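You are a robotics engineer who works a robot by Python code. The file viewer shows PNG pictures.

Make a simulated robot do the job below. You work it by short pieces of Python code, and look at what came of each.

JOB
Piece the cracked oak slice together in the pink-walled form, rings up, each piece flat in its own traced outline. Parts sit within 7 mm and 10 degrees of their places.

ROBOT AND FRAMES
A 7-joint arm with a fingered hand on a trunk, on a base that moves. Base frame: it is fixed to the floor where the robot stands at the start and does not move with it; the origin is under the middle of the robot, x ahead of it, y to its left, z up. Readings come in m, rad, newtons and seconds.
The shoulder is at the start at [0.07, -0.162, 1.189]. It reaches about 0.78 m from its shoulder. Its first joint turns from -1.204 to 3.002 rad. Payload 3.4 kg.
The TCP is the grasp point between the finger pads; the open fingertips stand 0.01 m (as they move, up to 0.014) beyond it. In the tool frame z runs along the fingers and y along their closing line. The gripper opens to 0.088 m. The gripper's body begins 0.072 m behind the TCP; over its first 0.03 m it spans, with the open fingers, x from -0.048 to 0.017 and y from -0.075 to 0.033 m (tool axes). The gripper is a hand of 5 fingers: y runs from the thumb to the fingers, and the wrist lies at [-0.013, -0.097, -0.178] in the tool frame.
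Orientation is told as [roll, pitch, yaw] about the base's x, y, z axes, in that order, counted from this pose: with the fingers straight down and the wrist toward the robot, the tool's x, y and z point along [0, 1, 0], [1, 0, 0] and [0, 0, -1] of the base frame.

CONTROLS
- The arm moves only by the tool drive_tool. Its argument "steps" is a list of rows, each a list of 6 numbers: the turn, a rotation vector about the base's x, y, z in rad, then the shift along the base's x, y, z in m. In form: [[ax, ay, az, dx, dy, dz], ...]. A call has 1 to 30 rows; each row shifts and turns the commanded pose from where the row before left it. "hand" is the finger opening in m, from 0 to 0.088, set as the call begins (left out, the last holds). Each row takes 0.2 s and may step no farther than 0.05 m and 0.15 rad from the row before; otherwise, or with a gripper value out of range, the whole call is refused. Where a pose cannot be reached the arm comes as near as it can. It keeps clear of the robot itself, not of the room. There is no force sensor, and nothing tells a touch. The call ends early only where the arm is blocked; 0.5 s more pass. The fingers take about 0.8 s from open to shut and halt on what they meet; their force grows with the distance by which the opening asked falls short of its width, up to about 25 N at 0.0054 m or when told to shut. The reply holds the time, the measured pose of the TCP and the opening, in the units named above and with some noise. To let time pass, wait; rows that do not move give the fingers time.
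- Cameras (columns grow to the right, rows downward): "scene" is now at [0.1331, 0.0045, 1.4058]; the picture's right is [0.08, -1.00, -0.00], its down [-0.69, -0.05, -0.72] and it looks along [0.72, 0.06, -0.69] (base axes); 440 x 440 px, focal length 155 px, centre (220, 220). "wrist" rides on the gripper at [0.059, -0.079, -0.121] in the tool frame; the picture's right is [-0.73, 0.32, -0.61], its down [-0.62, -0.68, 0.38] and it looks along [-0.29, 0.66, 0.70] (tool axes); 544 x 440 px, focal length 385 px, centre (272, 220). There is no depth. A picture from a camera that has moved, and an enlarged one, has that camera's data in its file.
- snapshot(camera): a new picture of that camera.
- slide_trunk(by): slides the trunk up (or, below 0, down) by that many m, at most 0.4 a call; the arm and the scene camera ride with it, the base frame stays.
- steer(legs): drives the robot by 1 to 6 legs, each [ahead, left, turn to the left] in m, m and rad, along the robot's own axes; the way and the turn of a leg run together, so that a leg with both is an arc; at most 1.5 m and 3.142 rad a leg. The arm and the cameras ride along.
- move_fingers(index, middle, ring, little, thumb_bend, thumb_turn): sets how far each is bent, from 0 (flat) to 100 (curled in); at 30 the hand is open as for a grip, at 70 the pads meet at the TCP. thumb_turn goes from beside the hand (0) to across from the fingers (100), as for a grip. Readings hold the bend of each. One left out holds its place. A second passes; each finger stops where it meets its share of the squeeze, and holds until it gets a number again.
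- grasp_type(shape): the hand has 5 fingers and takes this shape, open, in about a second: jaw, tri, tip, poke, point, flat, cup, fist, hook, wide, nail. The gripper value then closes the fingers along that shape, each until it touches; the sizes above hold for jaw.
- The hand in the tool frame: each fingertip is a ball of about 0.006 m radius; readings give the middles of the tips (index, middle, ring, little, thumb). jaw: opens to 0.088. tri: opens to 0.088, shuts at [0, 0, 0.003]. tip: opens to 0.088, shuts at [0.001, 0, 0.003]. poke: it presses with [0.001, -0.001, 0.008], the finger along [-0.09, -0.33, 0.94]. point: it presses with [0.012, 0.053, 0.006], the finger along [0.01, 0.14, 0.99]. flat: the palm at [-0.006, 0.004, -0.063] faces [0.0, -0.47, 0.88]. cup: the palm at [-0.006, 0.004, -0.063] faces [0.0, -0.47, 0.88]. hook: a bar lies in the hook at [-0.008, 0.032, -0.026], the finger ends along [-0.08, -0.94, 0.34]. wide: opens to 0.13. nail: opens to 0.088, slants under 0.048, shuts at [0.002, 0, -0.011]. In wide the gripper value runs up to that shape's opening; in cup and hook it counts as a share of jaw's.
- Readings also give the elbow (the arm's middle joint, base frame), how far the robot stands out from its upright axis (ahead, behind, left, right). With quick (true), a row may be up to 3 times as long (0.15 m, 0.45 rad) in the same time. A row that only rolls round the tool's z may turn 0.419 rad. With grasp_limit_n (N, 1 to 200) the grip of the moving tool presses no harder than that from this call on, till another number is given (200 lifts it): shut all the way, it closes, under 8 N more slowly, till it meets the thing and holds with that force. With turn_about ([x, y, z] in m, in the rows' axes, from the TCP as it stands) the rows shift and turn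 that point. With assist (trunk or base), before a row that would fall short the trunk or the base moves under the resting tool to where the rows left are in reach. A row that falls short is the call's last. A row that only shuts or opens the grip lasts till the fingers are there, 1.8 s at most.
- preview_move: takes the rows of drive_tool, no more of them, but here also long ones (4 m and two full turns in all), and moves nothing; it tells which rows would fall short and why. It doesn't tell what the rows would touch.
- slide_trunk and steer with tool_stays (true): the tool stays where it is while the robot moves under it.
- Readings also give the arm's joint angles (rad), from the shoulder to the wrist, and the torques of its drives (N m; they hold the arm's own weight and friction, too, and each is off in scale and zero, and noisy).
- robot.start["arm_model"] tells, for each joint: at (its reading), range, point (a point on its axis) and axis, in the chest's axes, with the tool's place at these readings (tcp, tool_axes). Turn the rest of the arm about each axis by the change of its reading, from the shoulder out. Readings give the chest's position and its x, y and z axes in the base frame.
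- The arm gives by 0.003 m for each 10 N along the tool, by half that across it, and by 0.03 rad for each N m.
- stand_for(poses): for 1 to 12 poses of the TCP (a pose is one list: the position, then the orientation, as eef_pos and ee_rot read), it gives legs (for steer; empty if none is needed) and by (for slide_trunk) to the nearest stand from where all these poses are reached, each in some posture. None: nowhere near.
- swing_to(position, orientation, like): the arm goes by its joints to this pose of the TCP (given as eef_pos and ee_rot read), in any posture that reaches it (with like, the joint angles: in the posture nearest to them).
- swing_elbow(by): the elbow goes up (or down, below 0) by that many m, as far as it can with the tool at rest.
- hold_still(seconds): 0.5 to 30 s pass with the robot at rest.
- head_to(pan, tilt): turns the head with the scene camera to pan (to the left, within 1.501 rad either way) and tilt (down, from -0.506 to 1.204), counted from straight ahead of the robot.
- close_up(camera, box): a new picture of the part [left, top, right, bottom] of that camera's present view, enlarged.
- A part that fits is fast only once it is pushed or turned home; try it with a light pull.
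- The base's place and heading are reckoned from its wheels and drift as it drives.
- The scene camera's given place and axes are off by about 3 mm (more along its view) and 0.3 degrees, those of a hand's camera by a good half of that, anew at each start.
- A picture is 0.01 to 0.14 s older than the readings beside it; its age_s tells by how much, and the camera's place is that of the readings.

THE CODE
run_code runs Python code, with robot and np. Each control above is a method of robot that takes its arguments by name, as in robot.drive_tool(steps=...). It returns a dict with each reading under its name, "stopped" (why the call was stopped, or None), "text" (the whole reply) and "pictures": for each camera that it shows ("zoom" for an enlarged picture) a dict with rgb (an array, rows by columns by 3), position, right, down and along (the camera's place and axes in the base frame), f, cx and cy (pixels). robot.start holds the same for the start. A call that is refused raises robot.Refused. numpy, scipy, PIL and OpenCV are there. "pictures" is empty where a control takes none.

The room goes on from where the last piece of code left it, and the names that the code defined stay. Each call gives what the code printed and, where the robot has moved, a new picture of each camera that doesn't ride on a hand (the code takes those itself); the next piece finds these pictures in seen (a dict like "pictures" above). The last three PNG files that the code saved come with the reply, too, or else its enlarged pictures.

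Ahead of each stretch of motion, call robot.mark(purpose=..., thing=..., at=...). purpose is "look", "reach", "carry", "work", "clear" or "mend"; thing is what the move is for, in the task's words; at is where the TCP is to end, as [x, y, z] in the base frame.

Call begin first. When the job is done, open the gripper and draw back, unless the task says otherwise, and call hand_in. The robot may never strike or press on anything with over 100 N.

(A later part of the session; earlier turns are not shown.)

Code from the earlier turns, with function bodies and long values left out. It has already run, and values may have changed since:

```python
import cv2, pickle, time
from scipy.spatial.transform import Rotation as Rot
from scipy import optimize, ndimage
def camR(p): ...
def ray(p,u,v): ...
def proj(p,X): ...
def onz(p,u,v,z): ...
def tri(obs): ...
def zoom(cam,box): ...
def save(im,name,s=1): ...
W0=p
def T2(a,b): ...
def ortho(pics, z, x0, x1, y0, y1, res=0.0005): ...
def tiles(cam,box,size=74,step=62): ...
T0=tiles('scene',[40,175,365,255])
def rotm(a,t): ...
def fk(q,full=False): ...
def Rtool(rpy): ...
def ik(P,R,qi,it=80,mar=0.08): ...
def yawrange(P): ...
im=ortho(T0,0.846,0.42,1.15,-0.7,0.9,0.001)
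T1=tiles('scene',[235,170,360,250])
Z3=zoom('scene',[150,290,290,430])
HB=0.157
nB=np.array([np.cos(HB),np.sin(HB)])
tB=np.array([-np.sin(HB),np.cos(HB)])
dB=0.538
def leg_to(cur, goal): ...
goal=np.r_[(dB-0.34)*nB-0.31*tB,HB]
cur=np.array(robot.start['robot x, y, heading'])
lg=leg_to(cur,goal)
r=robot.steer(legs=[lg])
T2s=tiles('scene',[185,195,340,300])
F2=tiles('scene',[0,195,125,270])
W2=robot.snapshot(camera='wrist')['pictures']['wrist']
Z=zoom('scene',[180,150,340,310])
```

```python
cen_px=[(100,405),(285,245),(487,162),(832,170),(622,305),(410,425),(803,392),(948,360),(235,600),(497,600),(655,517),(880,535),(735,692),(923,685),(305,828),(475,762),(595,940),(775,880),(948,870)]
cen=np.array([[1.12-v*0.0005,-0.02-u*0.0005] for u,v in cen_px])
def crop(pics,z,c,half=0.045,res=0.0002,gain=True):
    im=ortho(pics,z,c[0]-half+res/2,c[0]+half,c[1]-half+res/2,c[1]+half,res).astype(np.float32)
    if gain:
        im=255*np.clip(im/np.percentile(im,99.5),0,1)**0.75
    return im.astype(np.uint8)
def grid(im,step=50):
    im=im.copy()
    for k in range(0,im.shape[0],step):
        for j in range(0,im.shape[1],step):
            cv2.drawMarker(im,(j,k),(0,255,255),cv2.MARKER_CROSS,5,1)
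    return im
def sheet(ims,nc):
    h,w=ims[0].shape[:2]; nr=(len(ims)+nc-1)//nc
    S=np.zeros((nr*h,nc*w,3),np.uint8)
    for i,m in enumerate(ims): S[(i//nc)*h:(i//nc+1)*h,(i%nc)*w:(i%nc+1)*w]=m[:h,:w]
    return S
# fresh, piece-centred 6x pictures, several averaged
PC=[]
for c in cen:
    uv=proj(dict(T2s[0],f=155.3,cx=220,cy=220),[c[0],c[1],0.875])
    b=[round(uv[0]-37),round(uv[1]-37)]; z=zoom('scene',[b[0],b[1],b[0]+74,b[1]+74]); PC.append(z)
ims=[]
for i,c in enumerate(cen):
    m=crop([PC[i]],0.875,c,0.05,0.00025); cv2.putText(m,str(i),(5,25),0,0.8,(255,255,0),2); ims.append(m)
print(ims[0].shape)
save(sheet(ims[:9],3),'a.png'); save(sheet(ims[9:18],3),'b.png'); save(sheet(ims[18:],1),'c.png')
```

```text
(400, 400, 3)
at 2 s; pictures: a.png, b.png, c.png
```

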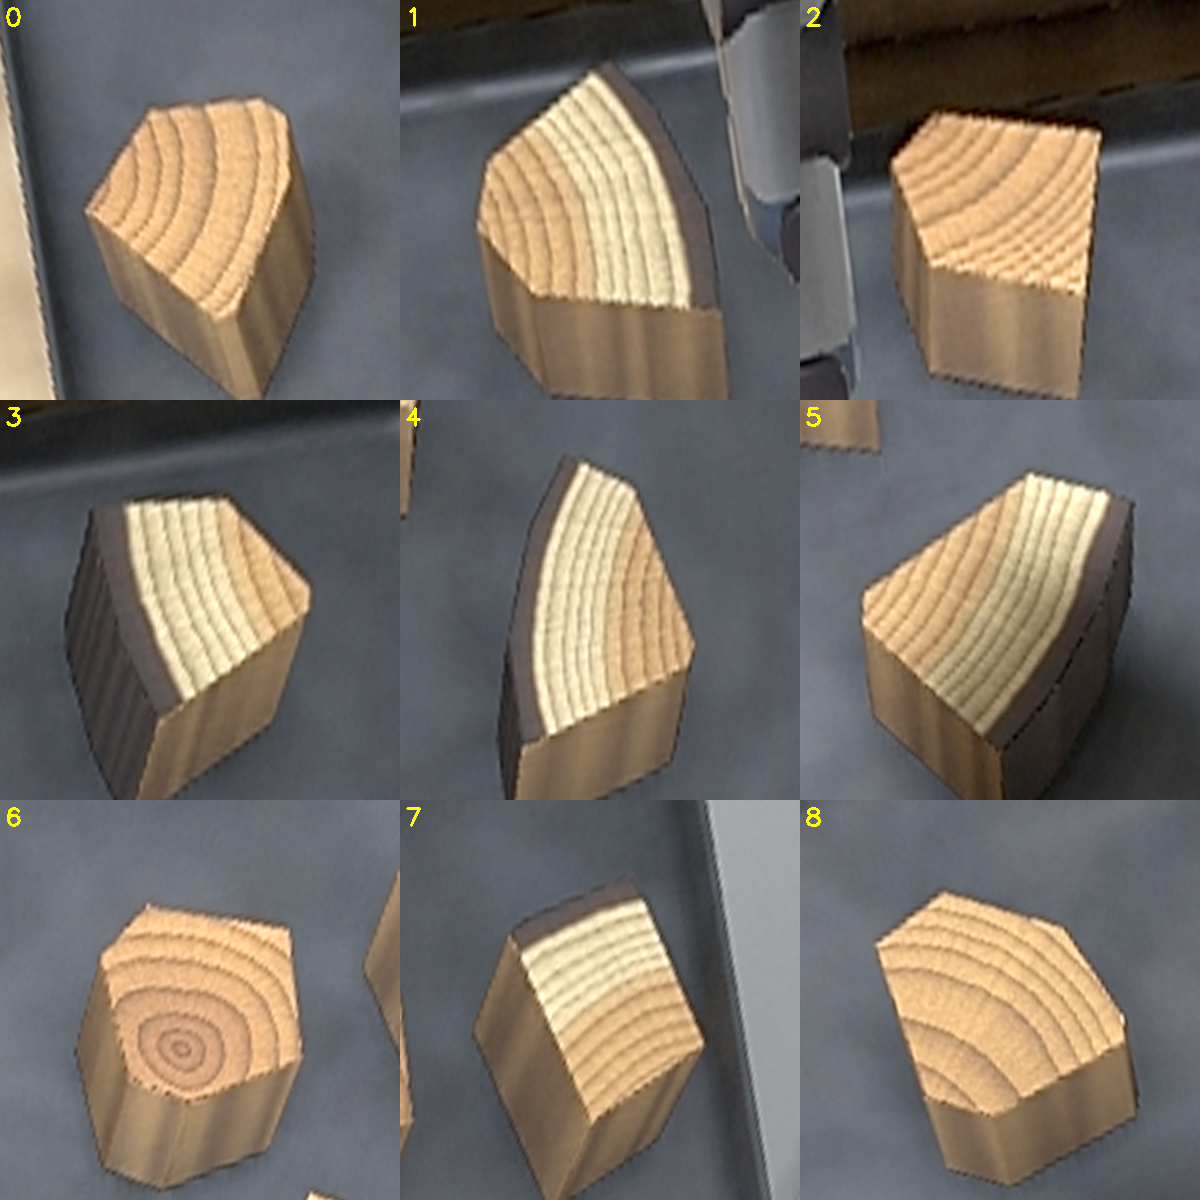

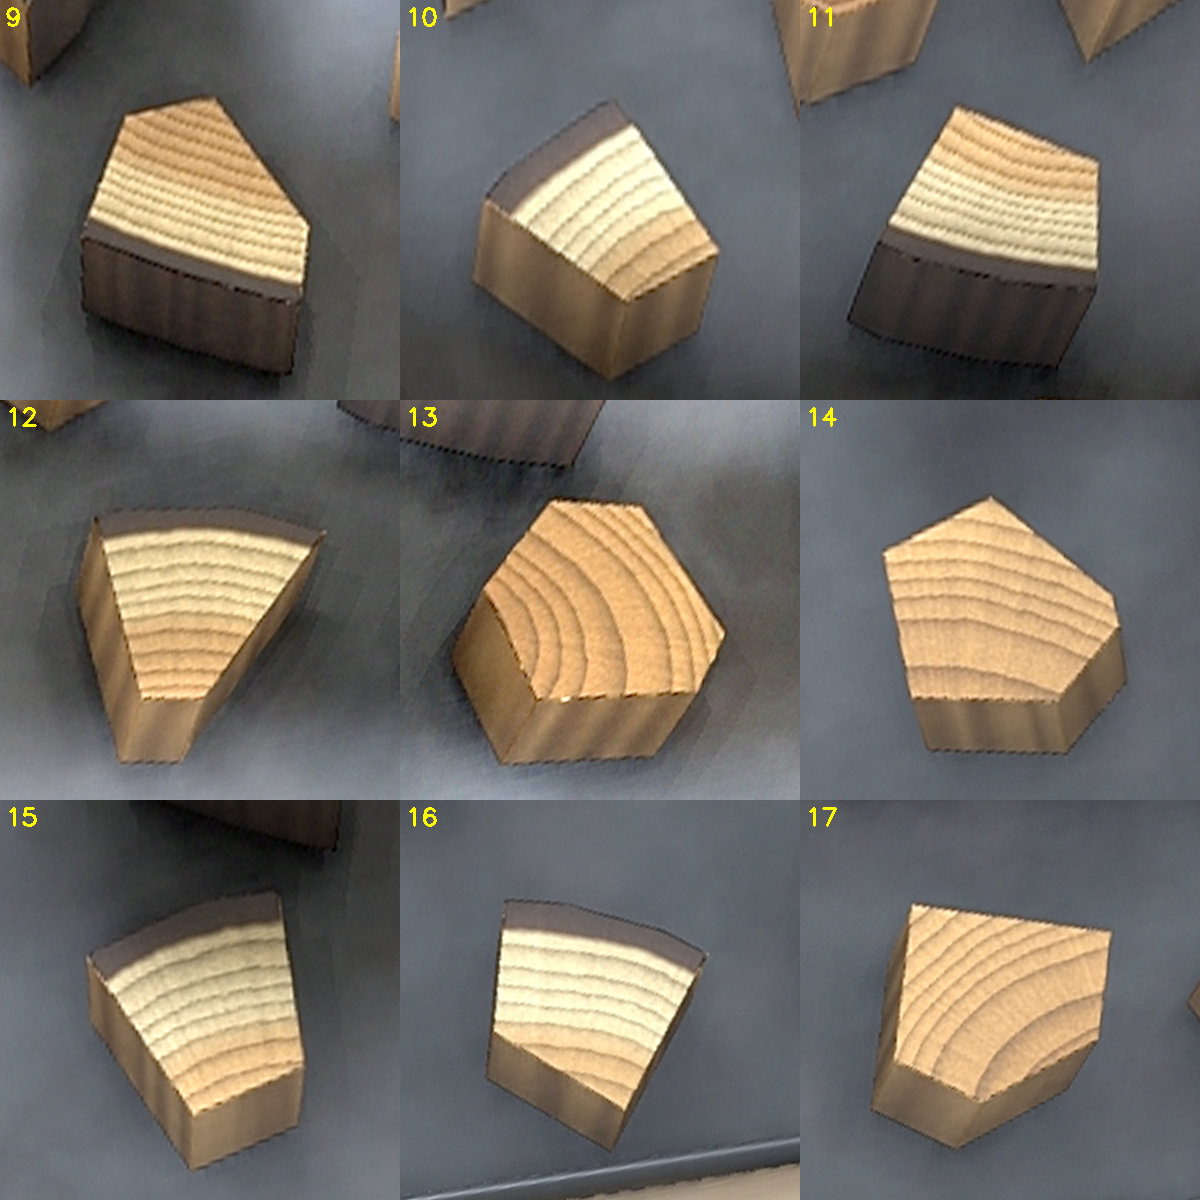

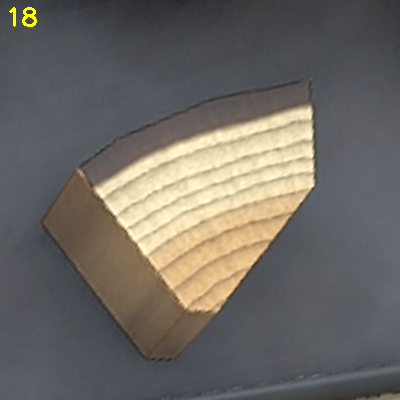

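```python
raw={0:[(87,211),(151,109),(261,97),(287,115),(291,176),(238,309),(219,318)],
1:[(610,62),(487,163),(476,228),(532,293),(721,311),(709,211),(655,112)],
2:[(938,113),(892,160),(930,263),(1086,293),(1101,130)],
3:[(92,510),(226,496),(310,585),(309,609),(160,719),(110,605)],
4:[(566,455),(532,522),(507,645),(523,744),(692,666),(694,642),(635,488)],
5:[(1029,473),(863,594),(863,622),(1001,751),(1073,656),(1122,546),(1133,502)],
6:[(148,906),(101,960),(130,1081),(189,1100),(302,1057),(290,928)],
7:[(512,935),(592,1122),(705,1045),(632,877),(545,908)],
8:[(944,892),(877,945),(925,1097),(993,1115),(1124,1040),(1124,1016),(1061,925)],
9:[(124,116),(82,237),(180,272),(301,301),(310,225),(216,97)],
10:[(485,199),(626,301),(719,250),(613,99),(505,167)],
11:[(957,106),(880,241),(960,274),(1095,286),(1100,162)],
12:[(96,518),(141,699),(205,698),(326,532),(250,510),(170,506)],
13:[(554,499),(483,592),(538,701),(694,694),(726,633),(643,506)],
14:[(991,497),(883,553),(911,697),(1060,701),(1119,627),(1114,597)],
15:[(88,957),(192,1113),(305,1063),(279,891),(195,905)],
16:[(506,900),(494,1031),(625,1111),(707,954),(668,933),(565,901)],
17:[(912,904),(895,1062),(977,1100),(1099,1039),(1111,932)],
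18:[(79,168),(185,310),(217,312),(315,185),(311,80),(205,101),(115,139)]}
def area(P): return 0.5*np.sum(P[:,0]*np.roll(P[:,1],-1)-np.roll(P[:,0],-1)*P[:,1])
def centroid(P):
    Q=np.roll(P,-1,0); c=P[:,0]*Q[:,1]-Q[:,0]*P[:,1]
    return ((P+Q)*c[:,None]).sum(0)/(3*c.sum())
def ccw(P): return P if area(P)>0 else P[::-1].copy()
TP={}
for i,v in raw.items():
    v=np.array(v,float)%400
    TP[i]=ccw(np.c_[cen[i,0]+0.05-v[:,1]*0.00025,cen[i,1]+0.05-v[:,0]*0.00025])
F0=tiles('scene',[0,195,125,270])
def polymask(P,c,half,res):
    n=int(round(2*half/res)); m=np.zeros((n,n),np.uint8)
    pts=np.c_[(c[1]+half-P[:,1])/res,(c[0]+half-P[:,0])/res]
    cv2.fillPoly(m,[np.round(pts*16).astype(np.int32)],1,shift=4); return m
WT2=tiles('wrist',[0,110,330,440],size=130,step=100)
def hp(im):
    g=cv2.cvtColor(im,cv2.COLOR_RGB2GRAY).astype(np.float32); g=np.log(g+8)
    return cv2.GaussianBlur(g,(0,0),1.5)-cv2.GaussianBlur(g,(0,0),8)
def shift_match(A,B,mask,R=70):
    ys,xs=np.nonzero(mask); y0,y1,x0,x1=ys.min(),ys.max()+1,xs.min(),xs.max()+1
    t=A[y0:y1,x0:x1]; m=mask[y0:y1,x0:x1].astype(np.float32)
    s=cv2.matchTemplate(B,t,cv2.TM_CCOEFF_NORMED,mask=m); s[~np.isfinite(s)]=0
    j,i=np.unravel_index(np.argmax(s),s.shape)
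    def sub(a,b,c): 
        d=a-2*b+c; return 0.5*(a-c)/d if d<0 else 0
    di=sub(*s[j,i-1:i+2]) if 0<i<s.shape[1]-1 else 0; dj=sub(*s[j-1:j+2,i]) if 0<j<s.shape[0]-1 else 0
    return i+di-x0,j+dj-y0,s.max()
obs=[]
for name,pics in(('S1',T1),('W0',[W0]),('W2',WT2)):
  for i in range(19):
    c=centroid(TP[i]); half=0.06;res=0.00025
    A=hp(crop([PC[i]],0.875,c,half,res,False)); B0=crop(pics,0.875,c,half,res,False)
    if B0.mean()<10: continue
    m=cv2.dilate(polymask(TP[i],c,half,res),np.ones((5,5),np.uint8))
    dx,dy,s=shift_match(A,hp(B0),m)
    if s>0.5:
        print(name,i,round(-dy*res*1e3,1),round(-dx*res*1e3,1),round(s,2))
        obs.append((name,i,c,c+[-dy*res,-dx*res],s))
```

```text
S1 1 2.9 -8.4 0.92
S1 2 2.2 -8.0 0.9
S1 3 1.2 -7.0 0.94
S1 4 2.1 -7.6 0.91
S1 5 3.1 -8.1 0.93
S1 6 1.8 -7.0 0.92
S1 7 1.3 -6.6 0.93
S1 8 4.0 -8.5 0.95
S1 9 3.2 -7.9 0.9
S1 10 2.5 -7.5 0.93
S1 11 2.0 -6.7 0.91
S1 12 2.9 -7.0 0.91
S1 13 2.2 -6.5 0.92
S1 14 4.3 -8.2 0.95
S1 15 3.7 -7.8 0.96
S1 16 3.9 -7.4 0.95
S1 17 3.3 -6.9 0.96
S1 18 2.8 -6.3 0.97
W0 0 9.0 -12.4 0.75
W0 14 5.9 -11.7 0.73
W0 17 5.7 -12.6 0.5
W0 18 5.8 -13.1 0.73
W2 0 -1.5 -3.2 0.96
W2 1 -1.0 -2.9 0.96
W2 2 -0.7 -2.9 0.65
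W2 4 -1.2 -2.8 0.92
W2 5 -1.7 -2.8 0.93
W2 8 -1.8 -3.1 0.96
W2 9 -1.9 -2.7 0.95
W2 10 -1.7 -2.5 0.83
W2 11 -1.6 -2.3 0.53
W2 14 -2.0 -3.0 0.86
W2 15 -1.9 -2.5 0.96
at 2 s; pictures: 070_zoom.png, 071_zoom.png, 072_zoom.png
```

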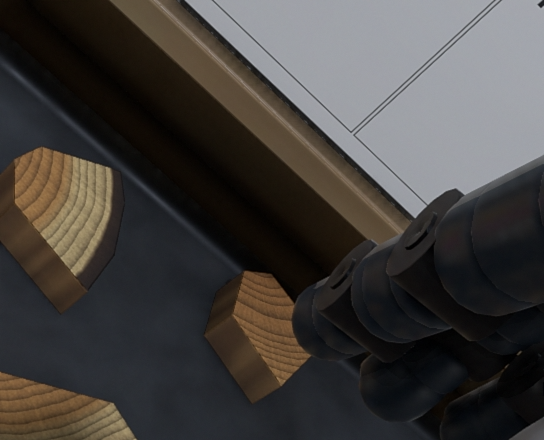

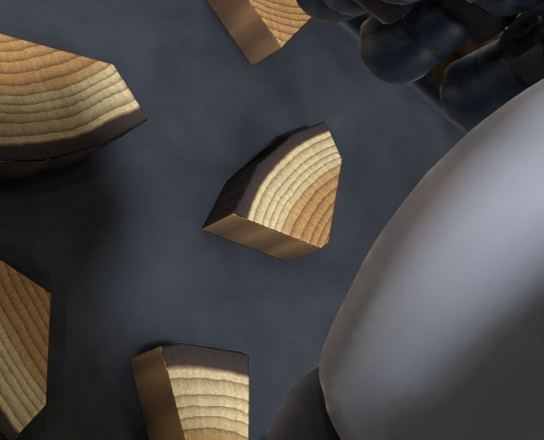

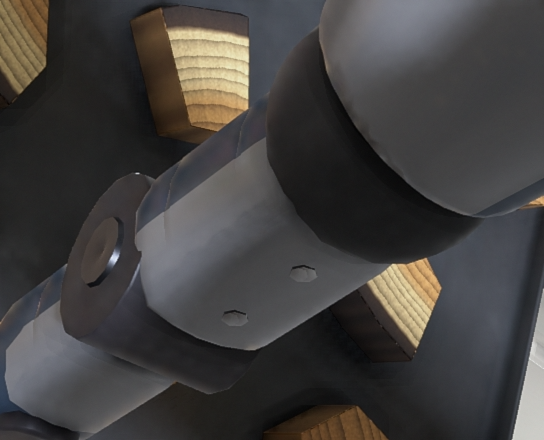

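```python
def base_cam(p,cam):
    f,cx,cy=(155.3,220,220) if cam=='scene' else (385.,272,220)
    return dict(position=np.array(p['position']),right=p['right'],down=p['down'],along=p['along'],f=f,cx=cx,cy=cy)
def corr(p,mount=np.zeros(6),drift=np.zeros(3),piv=np.array([0.8,0.]),extra=np.zeros(6)):
    R=camR(p).T  # cam->world
    m=mount+extra
    pos=p['position']+R@m[:3]; R=R@Rot.from_rotvec(m[3:]).as_matrix()
    Rz=rotm([0,0,1],drift[2]); pv=np.r_[piv,0]
    pos=Rz@(pos-pv)+pv+np.r_[drift[:2],0]; R=Rz@R
    q=dict(p); q.update(position=pos,right=R[:,0],down=R[:,1],along=R[:,2]); return q
V={'S2':(base_cam(PC[0],'scene'),'s',0),'S1':(base_cam(T1[0],'scene'),'s',1),'W0':(base_cam(W0,'wrist'),'w',1),'W2':(base_cam(W2,'wrist'),'w',0)}
O=[]
for name,i,c,c2,s in obs:
    if s<0.7: continue
    O.append((proj(V['S2'][0],np.r_[c,0.875]),name,proj(V[name][0],np.r_[c2,0.875])))
def resid(x):
    z=x[0]; ms=x[1:7]; mw=x[7:13]; d=x[13:16]; ex=x[16:].reshape(4,6)
    C={k:corr(v[0],ms if v[1]=='s' else mw,d*v[2],extra=ex[j]) for j,(k,v) in enumerate(V.items())}
    r=[]
    for uv,name,uv2 in O:
        r+=list((onz(C['S2'],*uv,z)-onz(C[name],*uv2,z))[:2]/0.0002)
    r+=list(ms/np.array([.002,.002,.004,.004,.004,.004]))+list(mw/np.array([.0012,.0012,.002,.002,.002,.002]))+list(d/[.005,.005,.01])+list((ex/np.array([.0005]*3+[.001]*3)).ravel())
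    return np.array(r)
x=np.zeros(40);x[0]=0.875
s=optimize.least_squares(resid,x,loss='soft_l1',x_scale=0.001)
cov=np.linalg.inv(s.jac.T@s.jac)
np.set_printoptions(precision=4,suppress=True,linewidth=160)
print(s.x[:16]);print(np.sqrt(np.diag(cov))[:16]); print(np.round(resid(s.x)[:2*len(O)],1))
print(robot.snapshot(camera='scene')['pictures']['scene']['position'],PC[0]['position'])
```

```text
[ 0.8869 -0.0001  0.0022  0.0049  0.0035  0.0022 -0.0019  0.0004 -0.0003 -0.0009 -0.0024 -0.0026 -0.0007  0.0006  0.0018  0.0022]
[0.0061 0.0013 0.0019 0.004  0.0015 0.0021 0.0019 0.0012 0.0012 0.0021 0.0024 0.0023 0.0017 0.0033 0.0032 0.0013]
[ 0.1 -0.2 -0.1 -0.  -0.5 -0.2  0.2 -0.3 -0.4  0.2  0.2 -0.   0.   0.1  0.   0.1  0.2  0.3  0.3  0.4  0.1  0.  -0.1 -0.3  0.5 -0.1  0.   0.2 -0.1  0.1 -0.2
 -0.1 -0.3  0.1  0.1 -0.1 -0.6  0.3  1.3 -0.7 -0.3  0.2 -0.3  0.2 -0.   0.   0.2 -0.3  0.5 -0.3 -0.4  0.1  0.1  0.2  0.1 -0.2  0.2  0.4 -0.3 -0.1]
[ 0.3705 -0.2467  1.406 ] [ 0.3705 -0.2467  1.406 ]
at 2 s; pictures: none, as the robot has not moved
```

```python
ZT=s.x[0]; MS=s.x[1:7].copy(); MW=s.x[7:13].copy(); D1=s.x[13:16].copy()
T0c=[corr(p,MS,D1) for p in T0]; F2c=[corr(p,MS) for p in F2]
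A=ortho(T0c,0.866,0.5,0.9,0.35,0.77,0.0005); B=ortho(F2c,0.866,0.5,0.9,0.35,0.77,0.0005)
save(np.hstack([A,B]),'a.png')
S1=corr(robot.start['pictures']['scene'],MS,D1)
save(S1['rgb'][140:200,290:350],'b.png',10)
Zs=zoom('scene',[270,160,344,234]); save(Zs['rgb'],'c.png',2)
```

```text
at 2 s; pictures: a.png, b.png, c.png
```

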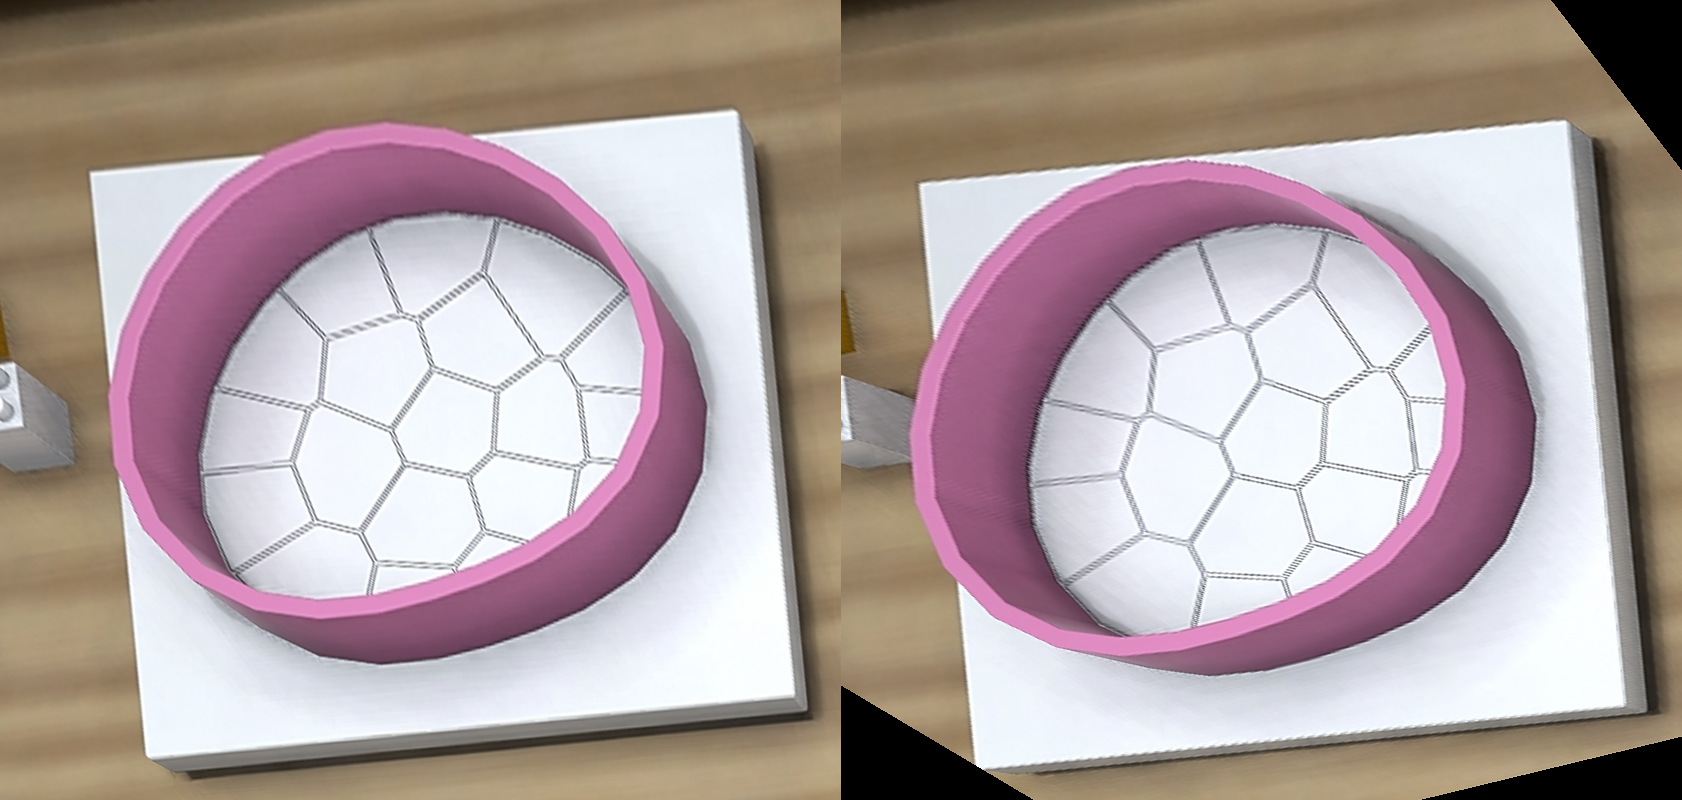

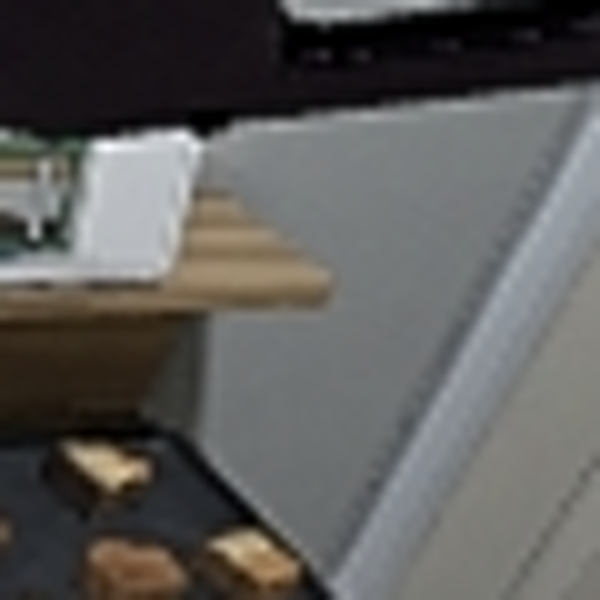

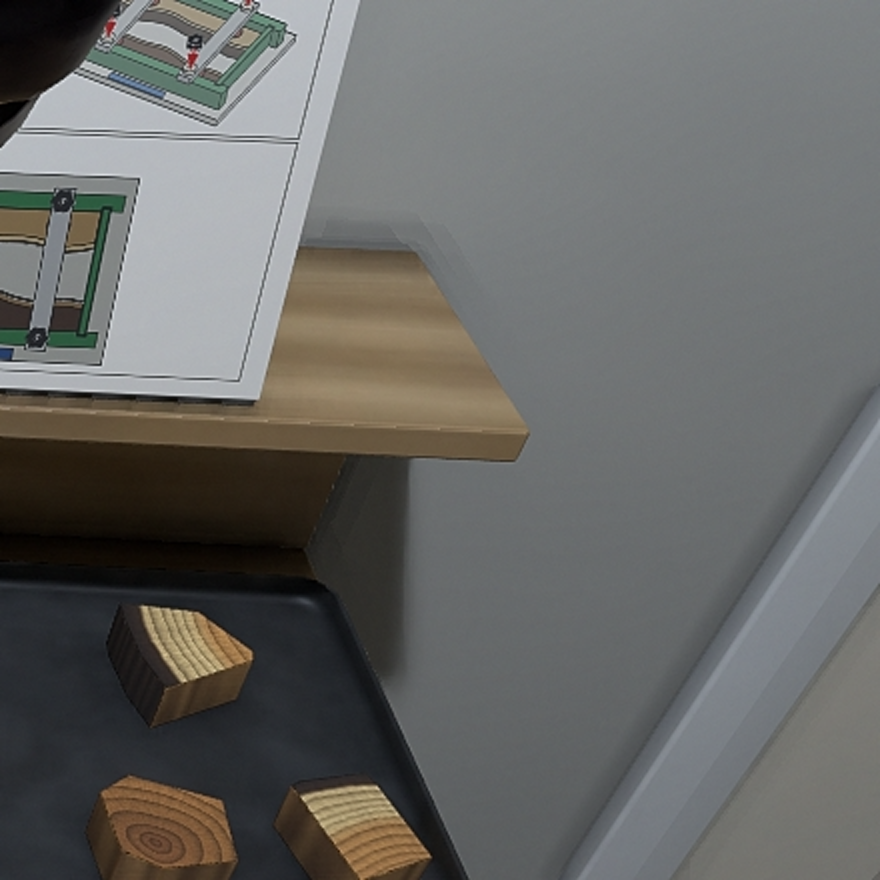

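```python
S2=corr(base_cam(PC[0],'scene'),MS)
def tri_o(a,b):
    Pa=np.array([0.9-a[1]*.0005,0.77-a[0]*.0005,0.866]);Pb=np.array([0.9-b[1]*.0005,0.77-(b[0]-841)*.0005,0.866])
    X,r=tri([(S1,*proj(S1,Pa)),(S2,*proj(S2,Pb))]); print(X,r); return X
print('floor');tri_o((392,429),(1221,440));tri_o((498,389),(1326,402));tri_o((736,109),(1566,120));tri_o((146,755),(975,769))
print('board bottom');tri_o((807,711),(1646,712))
print('wall top');tri_o((664,344),(1465,387));tri_o((386,122),(1187,160))
X,r=tri([(S1,323.4,167.6),(corr(Zs,MS),529/2,433/2)]);print('shelf',X,r,X[:2]@nB)
X,r=tri([(S1,323.4-0.8,167.6+2.6),(corr(Zs,MS),516/2,461/2)]);print('shelf low',X,r,X[:2]@nB)
for i in range(19):
    P=onz(S2,*proj(V['S2'][0],np.c_[TP[i],np.full(len(TP[i]),0.875)]).T,ZT)[:,:2]
    print(i,centroid(P),centroid(P)@nB,centroid(P)@tB,round(area(P)*1e6))
```

```text
floor
[0.6729 0.561  0.8783] [array([-0., -0.]), array([0., 0.])]
[0.6906 0.5075 0.8799] [array([0., 0.]), array([-0., -0.])]
[0.8298 0.3932 0.8778] [array([0., 0.]), array([-0., -0.])]
[0.5118 0.678  0.8804] [array([0. , 0.1]), array([-0. , -0.1])]
board bottom
[0.5434 0.3655 0.8676] [array([-0., -0.]), array([0., 0.])]
wall top
[0.6807 0.4034 0.9081] [array([0.1, 0.1]), array([-0.1, -0.1])]
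[0.7869 0.5346 0.9056] [array([0., 0.]), array([-0., -0.])]
shelf [ 1.0217 -0.5164  1.0117] [array([0.2, 0.3]), array([-1.5, -2.7])] 0.9284109331509938
shelf low [ 1.0242 -0.519   0.9963] [array([0.1, 0.1]), array([-0.5, -0.9])] 0.9304932603529312
0 [ 0.9076 -0.0759] 0.8845737990398294 -0.21683842495072447 1707
1 [ 0.9833 -0.1657] 0.9452814888198431 -0.31736429864786864 2370
2 [ 1.026  -0.2647] 0.9719693679237756 -0.4218196391828013 1696
3 [ 1.024  -0.4301] 0.9441846515991026 -0.5848787160849972 1781
4 [ 0.9544 -0.3272] 0.891498419985431 -0.4723849310926818 2052
5 [ 0.8969 -0.2268] 0.8504477339797653 -0.3642669356418157 2452
6 [ 0.913 -0.418] 0.8364500507700514 -0.5555712474257675 1774
7 [ 0.9306 -0.49  ] 0.842493680195433 -0.6294690040791792 1578
8 [ 0.8106 -0.1398] 0.7787395375107253 -0.2648179232208527 2152
9 [ 0.8109 -0.2684] 0.7589961517588748 -0.3918698948840813 1755
10 [ 0.8509 -0.3463] 0.7862457018541755 -0.47504257178391884 1445
11 [ 0.8419 -0.4552] 0.7603969059446531 -0.5812213336397047 1604
12 [ 0.7696 -0.3833] 0.7001807382092409 -0.49886665287901816 1681
13 [ 0.7685 -0.4762] 0.6845539016734757 -0.5904519920699257 2068
14 [ 0.6976 -0.1738] 0.6618840777637638 -0.28073484953633165 1993
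15 [ 0.7334 -0.2605] 0.6836764697154223 -0.3719347675434933 1781
16 [ 0.6478 -0.3135] 0.5908477950368137 -0.41094654713419837 1712
17 [ 0.6759 -0.4026] 0.6046387273035694 -0.5033044718859367 1866
18 [ 0.6833 -0.4901] 0.5982166580645804 -0.5909217633727205 1965
at 2 s; pictures: none, as the robot has not moved
```

```python
Zw=corr(WT2[-3],MW); Zsc=corr(Zs,MS)
def plane(p,a,b):
    n=np.cross(ray(p,*a),ray(p,*b)); n/=np.linalg.norm(n); return n,n@p['position']
def line_x(pl1,pl2,v):
    A=np.array([pl1[0],pl2[0],np.r_[tB,0]]); return np.linalg.solve(A,[pl1[1],pl2[1],v])
for a,b,c,d in [((163,0),(400,222),(0,408/2),(529/2,433/2)),((133,0),(370,243),(0,439/2),(516/2,461/2))]:
    for v in(-0.3,-0.4):
        X=line_x(plane(Zw,a,b),plane(Zsc,c,d),v); print(X,X[:2]@nB)
save(Zw['rgb'],'a.png',2)
```

```text
[ 0.9807 -0.1485  0.9988] 0.9454437863087999
[ 0.9982 -0.247   0.9975] 0.9472840556096747
[ 1.0152 -0.143   0.9596] 0.9803122899616532
[ 0.9817 -0.2496  0.9939] 0.9306321640050614
at 2 s; pictures: a.png
```

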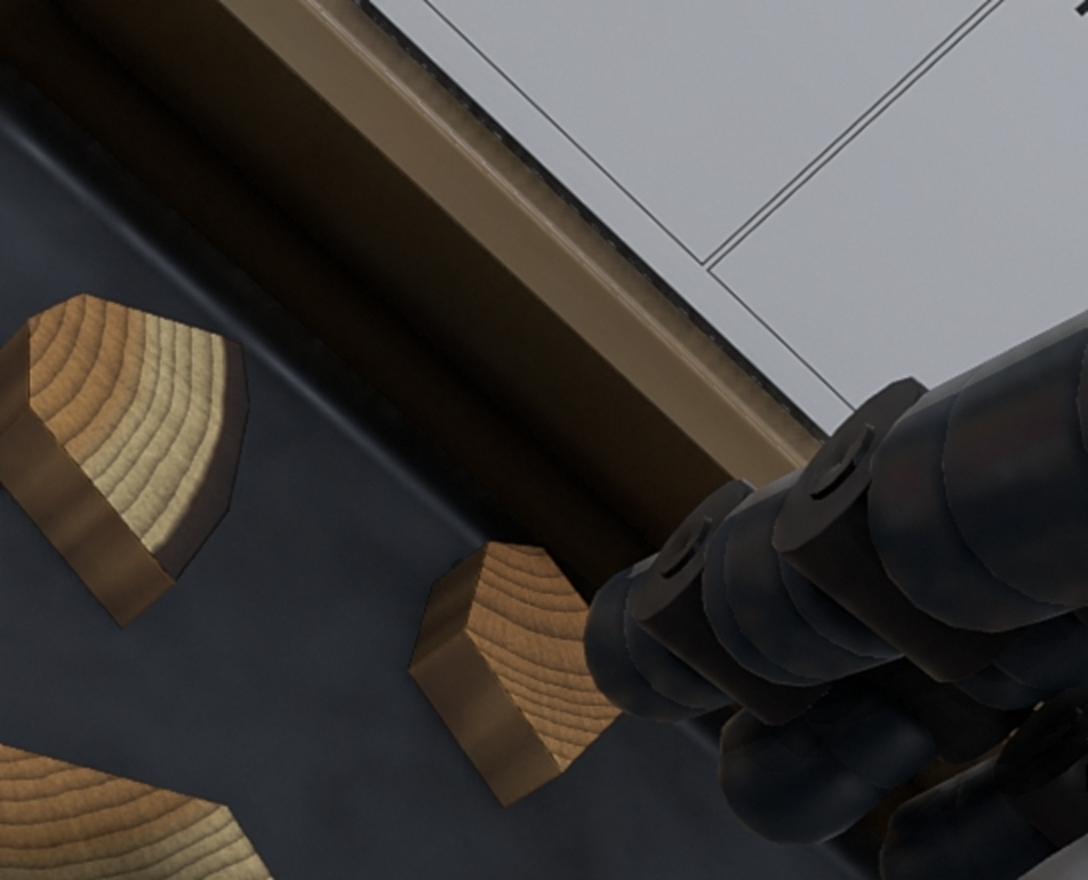

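```python
for a,b,c,d in [((305/2,0),(800/2,462/2),(0,408/2),(529/2,433/2)),((217/2,0),(730/2,477/2),(0,439/2),(516/2,461/2))]:
    for v in(-0.3,-0.4):
        X=line_x(plane(Zw,a,b),plane(Zsc,c,d),v); print(X,X[:2]@nB)
ZF=0.879
for i in range(19):
    TP[i]=onz(S2,*proj(V['S2'][0],np.c_[TP[i],np.full(len(TP[i]),0.875)]).T,ZT)[:,:2]
# outline nodes from left ortho (z=.866)
nd=dict(a=(370,229),b=(497,221),c=(628,291),d=(278,289),e=(216,387),f=(201,473),g=(234,573),
 n1=(402,316),n2=(419,319),n3=(484,273),n4=(545,357),n5=(562,357),n6=(580,388),n7=(587,461),n8=(579,465),n9=(327,339),n10=(321,401),n11=(308,408),n12=(294,464),n13=(315,522),n14=(361,531),n15=(375,563),n16=(456,567),n17=(484,532),n18=(470,475),n19=(495,453),n20=(498,389),n21=(432,369),n22=(392,429),n23=(404,465))
ND={k:onz(S1,*proj(S1,[0.9-v[1]*.0005,0.77-v[0]*.0005,0.866]),ZF)[:2] for k,v in nd.items()}
# edges of each cell that are seen (ordered lists of nodes)
cells=dict(I0='n21 n20 n19 n18 n23 n22',I1='n9 n1 n2 n21 n22 n10',I2='n2 n3 n4 n20 n21',I3='n20 n4 n5 n6 n7 n8 n19',I4='n17 n18 n19 n8',I5='n23 n18 n17 n16 n15 n14',I6='n10 n22 n23 n14 n13 n12 n11',
 O0='a n1 n2 n3 b',O1='b n3 n4 n5 c',O2='c n5 n6',O11='d n9 n1 a',O10='e n11 n10 n9 d',O9='f n12 n11 e',O8='g n13 n12 f',O7='n15 n14 n13 g')
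def rigid(A,B):
    a,b=A.mean(0),B.mean(0); H=(A-a).T@(B-b); th=np.arctan2(H[0,1]-H[1,0],H[0,0]+H[1,1]); R=rot2(th); return th,b-R@a
def rot2(t): return np.array([[np.cos(t),-np.sin(t)],[np.sin(t),np.cos(t)]])
def offs(P,d):
    E=np.roll(P,-1,0)-P; N=np.c_[E[:,1],-E[:,0]]/np.linalg.norm(E,axis=1)[:,None]; Np=np.roll(N,1,0)
    return P+d*(N+Np)/(1+(N*Np).sum(1))[:,None]
for c,sx in cells.items():
    B=np.array([ND[k] for k in sx.split()]); 
    if area(B)<0: B=B[::-1]
    res=[]
    for i in range(19):
        P=offs(TP[i],0.001)
        if len(P)<len(B): continue
        for k in range(len(P)):
            A=np.roll(P,-k,0)[:len(B)]; th,t=rigid(A,B); e=np.sqrt(np.mean(np.sum((A@rot2(th).T+t-B)**2,1)))
            res.append((round(e*1e3,2),i,k,round(np.degrees(th))))
    print(c,sorted(res)[:3])
```

```text
[ 0.9599 -0.1518  1.0125] 0.9243369734236097
[ 0.9775 -0.2502  1.0111] 0.9263170074006473
[ 0.9713 -0.15    0.9897] 0.9359032420814268
[ 0.9811 -0.2497  0.9943] 0.9299742630645413
I0 [(np.float64(1.03), 6, 0, 65), (np.float64(3.71), 13, 3, -134), (np.float64(5.7), 16, 3, -176)]
I1 [(np.float64(0.96), 14, 1, 57), (np.float64(6.24), 9, 0, 84), (np.float64(6.47), 6, 5, 176)]
I2 [(np.float64(0.97), 17, 2, -47), (np.float64(5.39), 14, 5, -154), (np.float64(5.66), 11, 2, -32)]
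I3 [(np.float64(1.03), 0, 6, 28), (np.float64(7.63), 4, 3, -31), (np.float64(8.59), 8, 3, -49)]
I4 [(np.float64(0.64), 2, 4, -4), (np.float64(2.92), 6, 5, -4), (np.float64(3.48), 13, 4, 47)]
I5 [(np.float64(0.83), 13, 3, -126), (np.float64(4.37), 6, 0, 73), (np.float64(5.93), 18, 1, -55)]
I6 [(np.float64(0.79), 8, 5, 128), (np.float64(7.14), 4, 0, 39), (np.float64(7.4), 1, 2, -62)]
O0 [(np.float64(0.77), 18, 0, -16), (np.float64(4.56), 3, 1, -104), (np.float64(4.75), 13, 2, -83)]
O1 [(np.float64(1.06), 5, 6, 90), (np.float64(7.46), 8, 0, 16), (np.float64(8.02), 9, 3, 169)]
O2 [(np.float64(0.74), 12, 0, -59), (np.float64(2.5), 8, 1, -60), (np.float64(2.62), 2, 4, 55)]
O11 [(np.float64(0.39), 16, 0, 48), (np.float64(2.49), 2, 1, 26), (np.float64(2.8), 11, 3, -135)]
O10 [(np.float64(0.53), 3, 1, -50), (np.float64(4.3), 8, 3, -41), (np.float64(4.82), 18, 0, 38)]
O9 [(np.float64(0.92), 10, 0, 43), (np.float64(4.02), 15, 0, 62), (np.float64(5.82), 7, 0, 58)]
O8 [(np.float64(0.79), 15, 0, 88), (np.float64(4.38), 10, 0, 68), (np.float64(4.99), 14, 5, -100)]
O7 [(np.float64(0.58), 1, 1, -143), (np.float64(4.19), 5, 5, -2), (np.float64(4.36), 2, 0, -127)]
at 2 s; pictures: none, as the robot has not moved
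```

```python
full={6:'n21 n20 n19 n18 n23 n22',14:'n9 n1 n2 n21 n22 n10',17:'n2 n3 n4 n20 n21',0:'n20 n4 n5 n6 n7 n8 n19',2:'n17 n18 n19 n8 n24',13:'n23 n18 n17 n16 n15 n14',8:'n10 n22 n23 n14 n13 n12 n11',
18:'a n1 n2 n3 b',5:'b n3 n4 n5 c',12:'c n5 n6 h',7:'h n6 n7 i',4:'i n7 n8 n24 j',9:'j n24 n17 n16 k',11:'k n16 n15 l',1:'l n15 n14 n13 g',15:'g n13 n12 f',10:'f n12 n11 e',3:'e n11 n10 n9 d',16:'d n9 n1 a'}
ND0=dict(ND)
def fp(u,v): return onz(S1,*proj(S1,[0.9-v*.0005,0.77-u*.0005,0.866]),ZF)[:2]
ND0.update(n24=fp(565,555),h=fp(675,395),i=fp(680,462),j=fp(590,590),k=fp(490,650),l=fp(365,650))
ASG={}
for i,sx in full.items():
    names=sx.split(); B=np.array([ND0[k] for k in names])
    if area(B)<0: B=B[::-1]; names=names[::-1]
    P=offs(TP[i],0.001);res=[]
    for k in range(len(P)):
        A=np.roll(P,-k,0)[:len(B)]; th,t=rigid(A,B); res.append((np.sqrt(np.mean(np.sum((A@rot2(th).T+t-B)**2,1))),k,th,t))
    res.sort(key=lambda r:r[0]); e,k,th,t=res[0]
    TP[i]=np.roll(TP[i],-k,0); ASG[i]=(names,th,t); print(i,round(e*1e3,1),round(res[1][0]*1e3,1),round(np.degrees(th)))
TC={i:centroid(TP[i]) for i in TP}
keys=list(ND0); fc=np.mean([ND[k] for k in ND],0)
def unpack(x):
    return x[0],x[1],x[2:59].reshape(19,3),dict(zip(keys,x[59:].reshape(-1,2)))
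def res2(x):
    g,sc,po,N=unpack(x); r=[]
    for i in range(19):
        names=ASG[i][0]; P=(offs(TP[i],g/2)-TC[i])@rot2(po[i,2]).T+po[i,:2]
        for j,k in enumerate(names):
            w=0.3 if len(k)==1 else 1
            r+=list(w*(P[j]-N[k]))
    for k in ND: r+=list((0.3 if len(k)==1 else 1)*(fc+(ND[k]-fc)*sc-N[k]))
    return np.array(r)*1e3
x=np.r_[0.002,1,np.array([np.r_[rot2(ASG[i][1])@TC[i]+ASG[i][2],ASG[i][1]] for i in range(19)]).ravel(),np.array([ND0[k] for k in keys]).ravel()]
s2=optimize.least_squares(res2,x,x_scale=0.001); g,sc,PO,N=unpack(s2.x); print('gap',g,'scale',sc,'rms',np.sqrt(np.mean(s2.fun**2)))
FP={i:(TP[i]-TC[i])@rot2(PO[i,2]).T+PO[i,:2] for i in range(19)}
def draw(polys,c,half,res,bg=None,col=(255,0,0),lab=True):
    n=int(round(2*half/res)); im=np.full((n,n,3),255,np.uint8) if bg is None else bg.copy()
    for i,P in polys.items():
        pts=np.c_[(c[1]+half-P[:,1])/res,(c[0]+half-P[:,0])/res]
        cv2.polylines(im,[np.round(pts*16).astype(np.int32)],True,col,1,cv2.LINE_AA,shift=4)
        if lab: m=pts.mean(0); cv2.putText(im,str(i),(int(m[0])-10,int(m[1])+5),0,0.7,(0,0,255),2)
    return im
FC=np.mean([centroid(FP[i]) for i in FP],0); print(FC,FC@nB,FC@tB)
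save(draw(FP,FC,0.15,0.0003,crop(T0c,ZF,FC,0.15,0.0003,False)),'a.png')
for i in range(19): print(i,round(np.degrees(PO[i,2])))
```

```text
6 1.0 7.4 65
14 1.0 11.4 57
17 1.0 10.4 -47
0 1.0 13.9 28
2 0.9 10.5 -4
13 0.8 7.0 -126
8 0.8 9.5 128
18 0.8 9.0 -16
5 1.1 10.9 90
12 2.3 9.9 -60
7 2.0 13.2 -116
4 1.8 11.2 152
9 3.8 6.5 42
11 5.1 9.4 18
1 2.2 9.4 -142
15 0.8 9.7 88
10 0.9 10.7 43
3 0.5 9.1 -50
16 0.4 10.2 48
gap 0.0010555206742052644 scale 0.982995779927024 rms 0.27922874317319885
[0.6705 0.5367] 0.7461809724060854 0.4252754770214583
0 28
1 -143
2 -4
3 -50
4 149
5 89
6 65
7 -118
8 128
9 39
10 44
11 18
12 -59
13 -127
14 57
15 88
16 49
17 -47
18 -16
at 2 s; pictures: a.png
```

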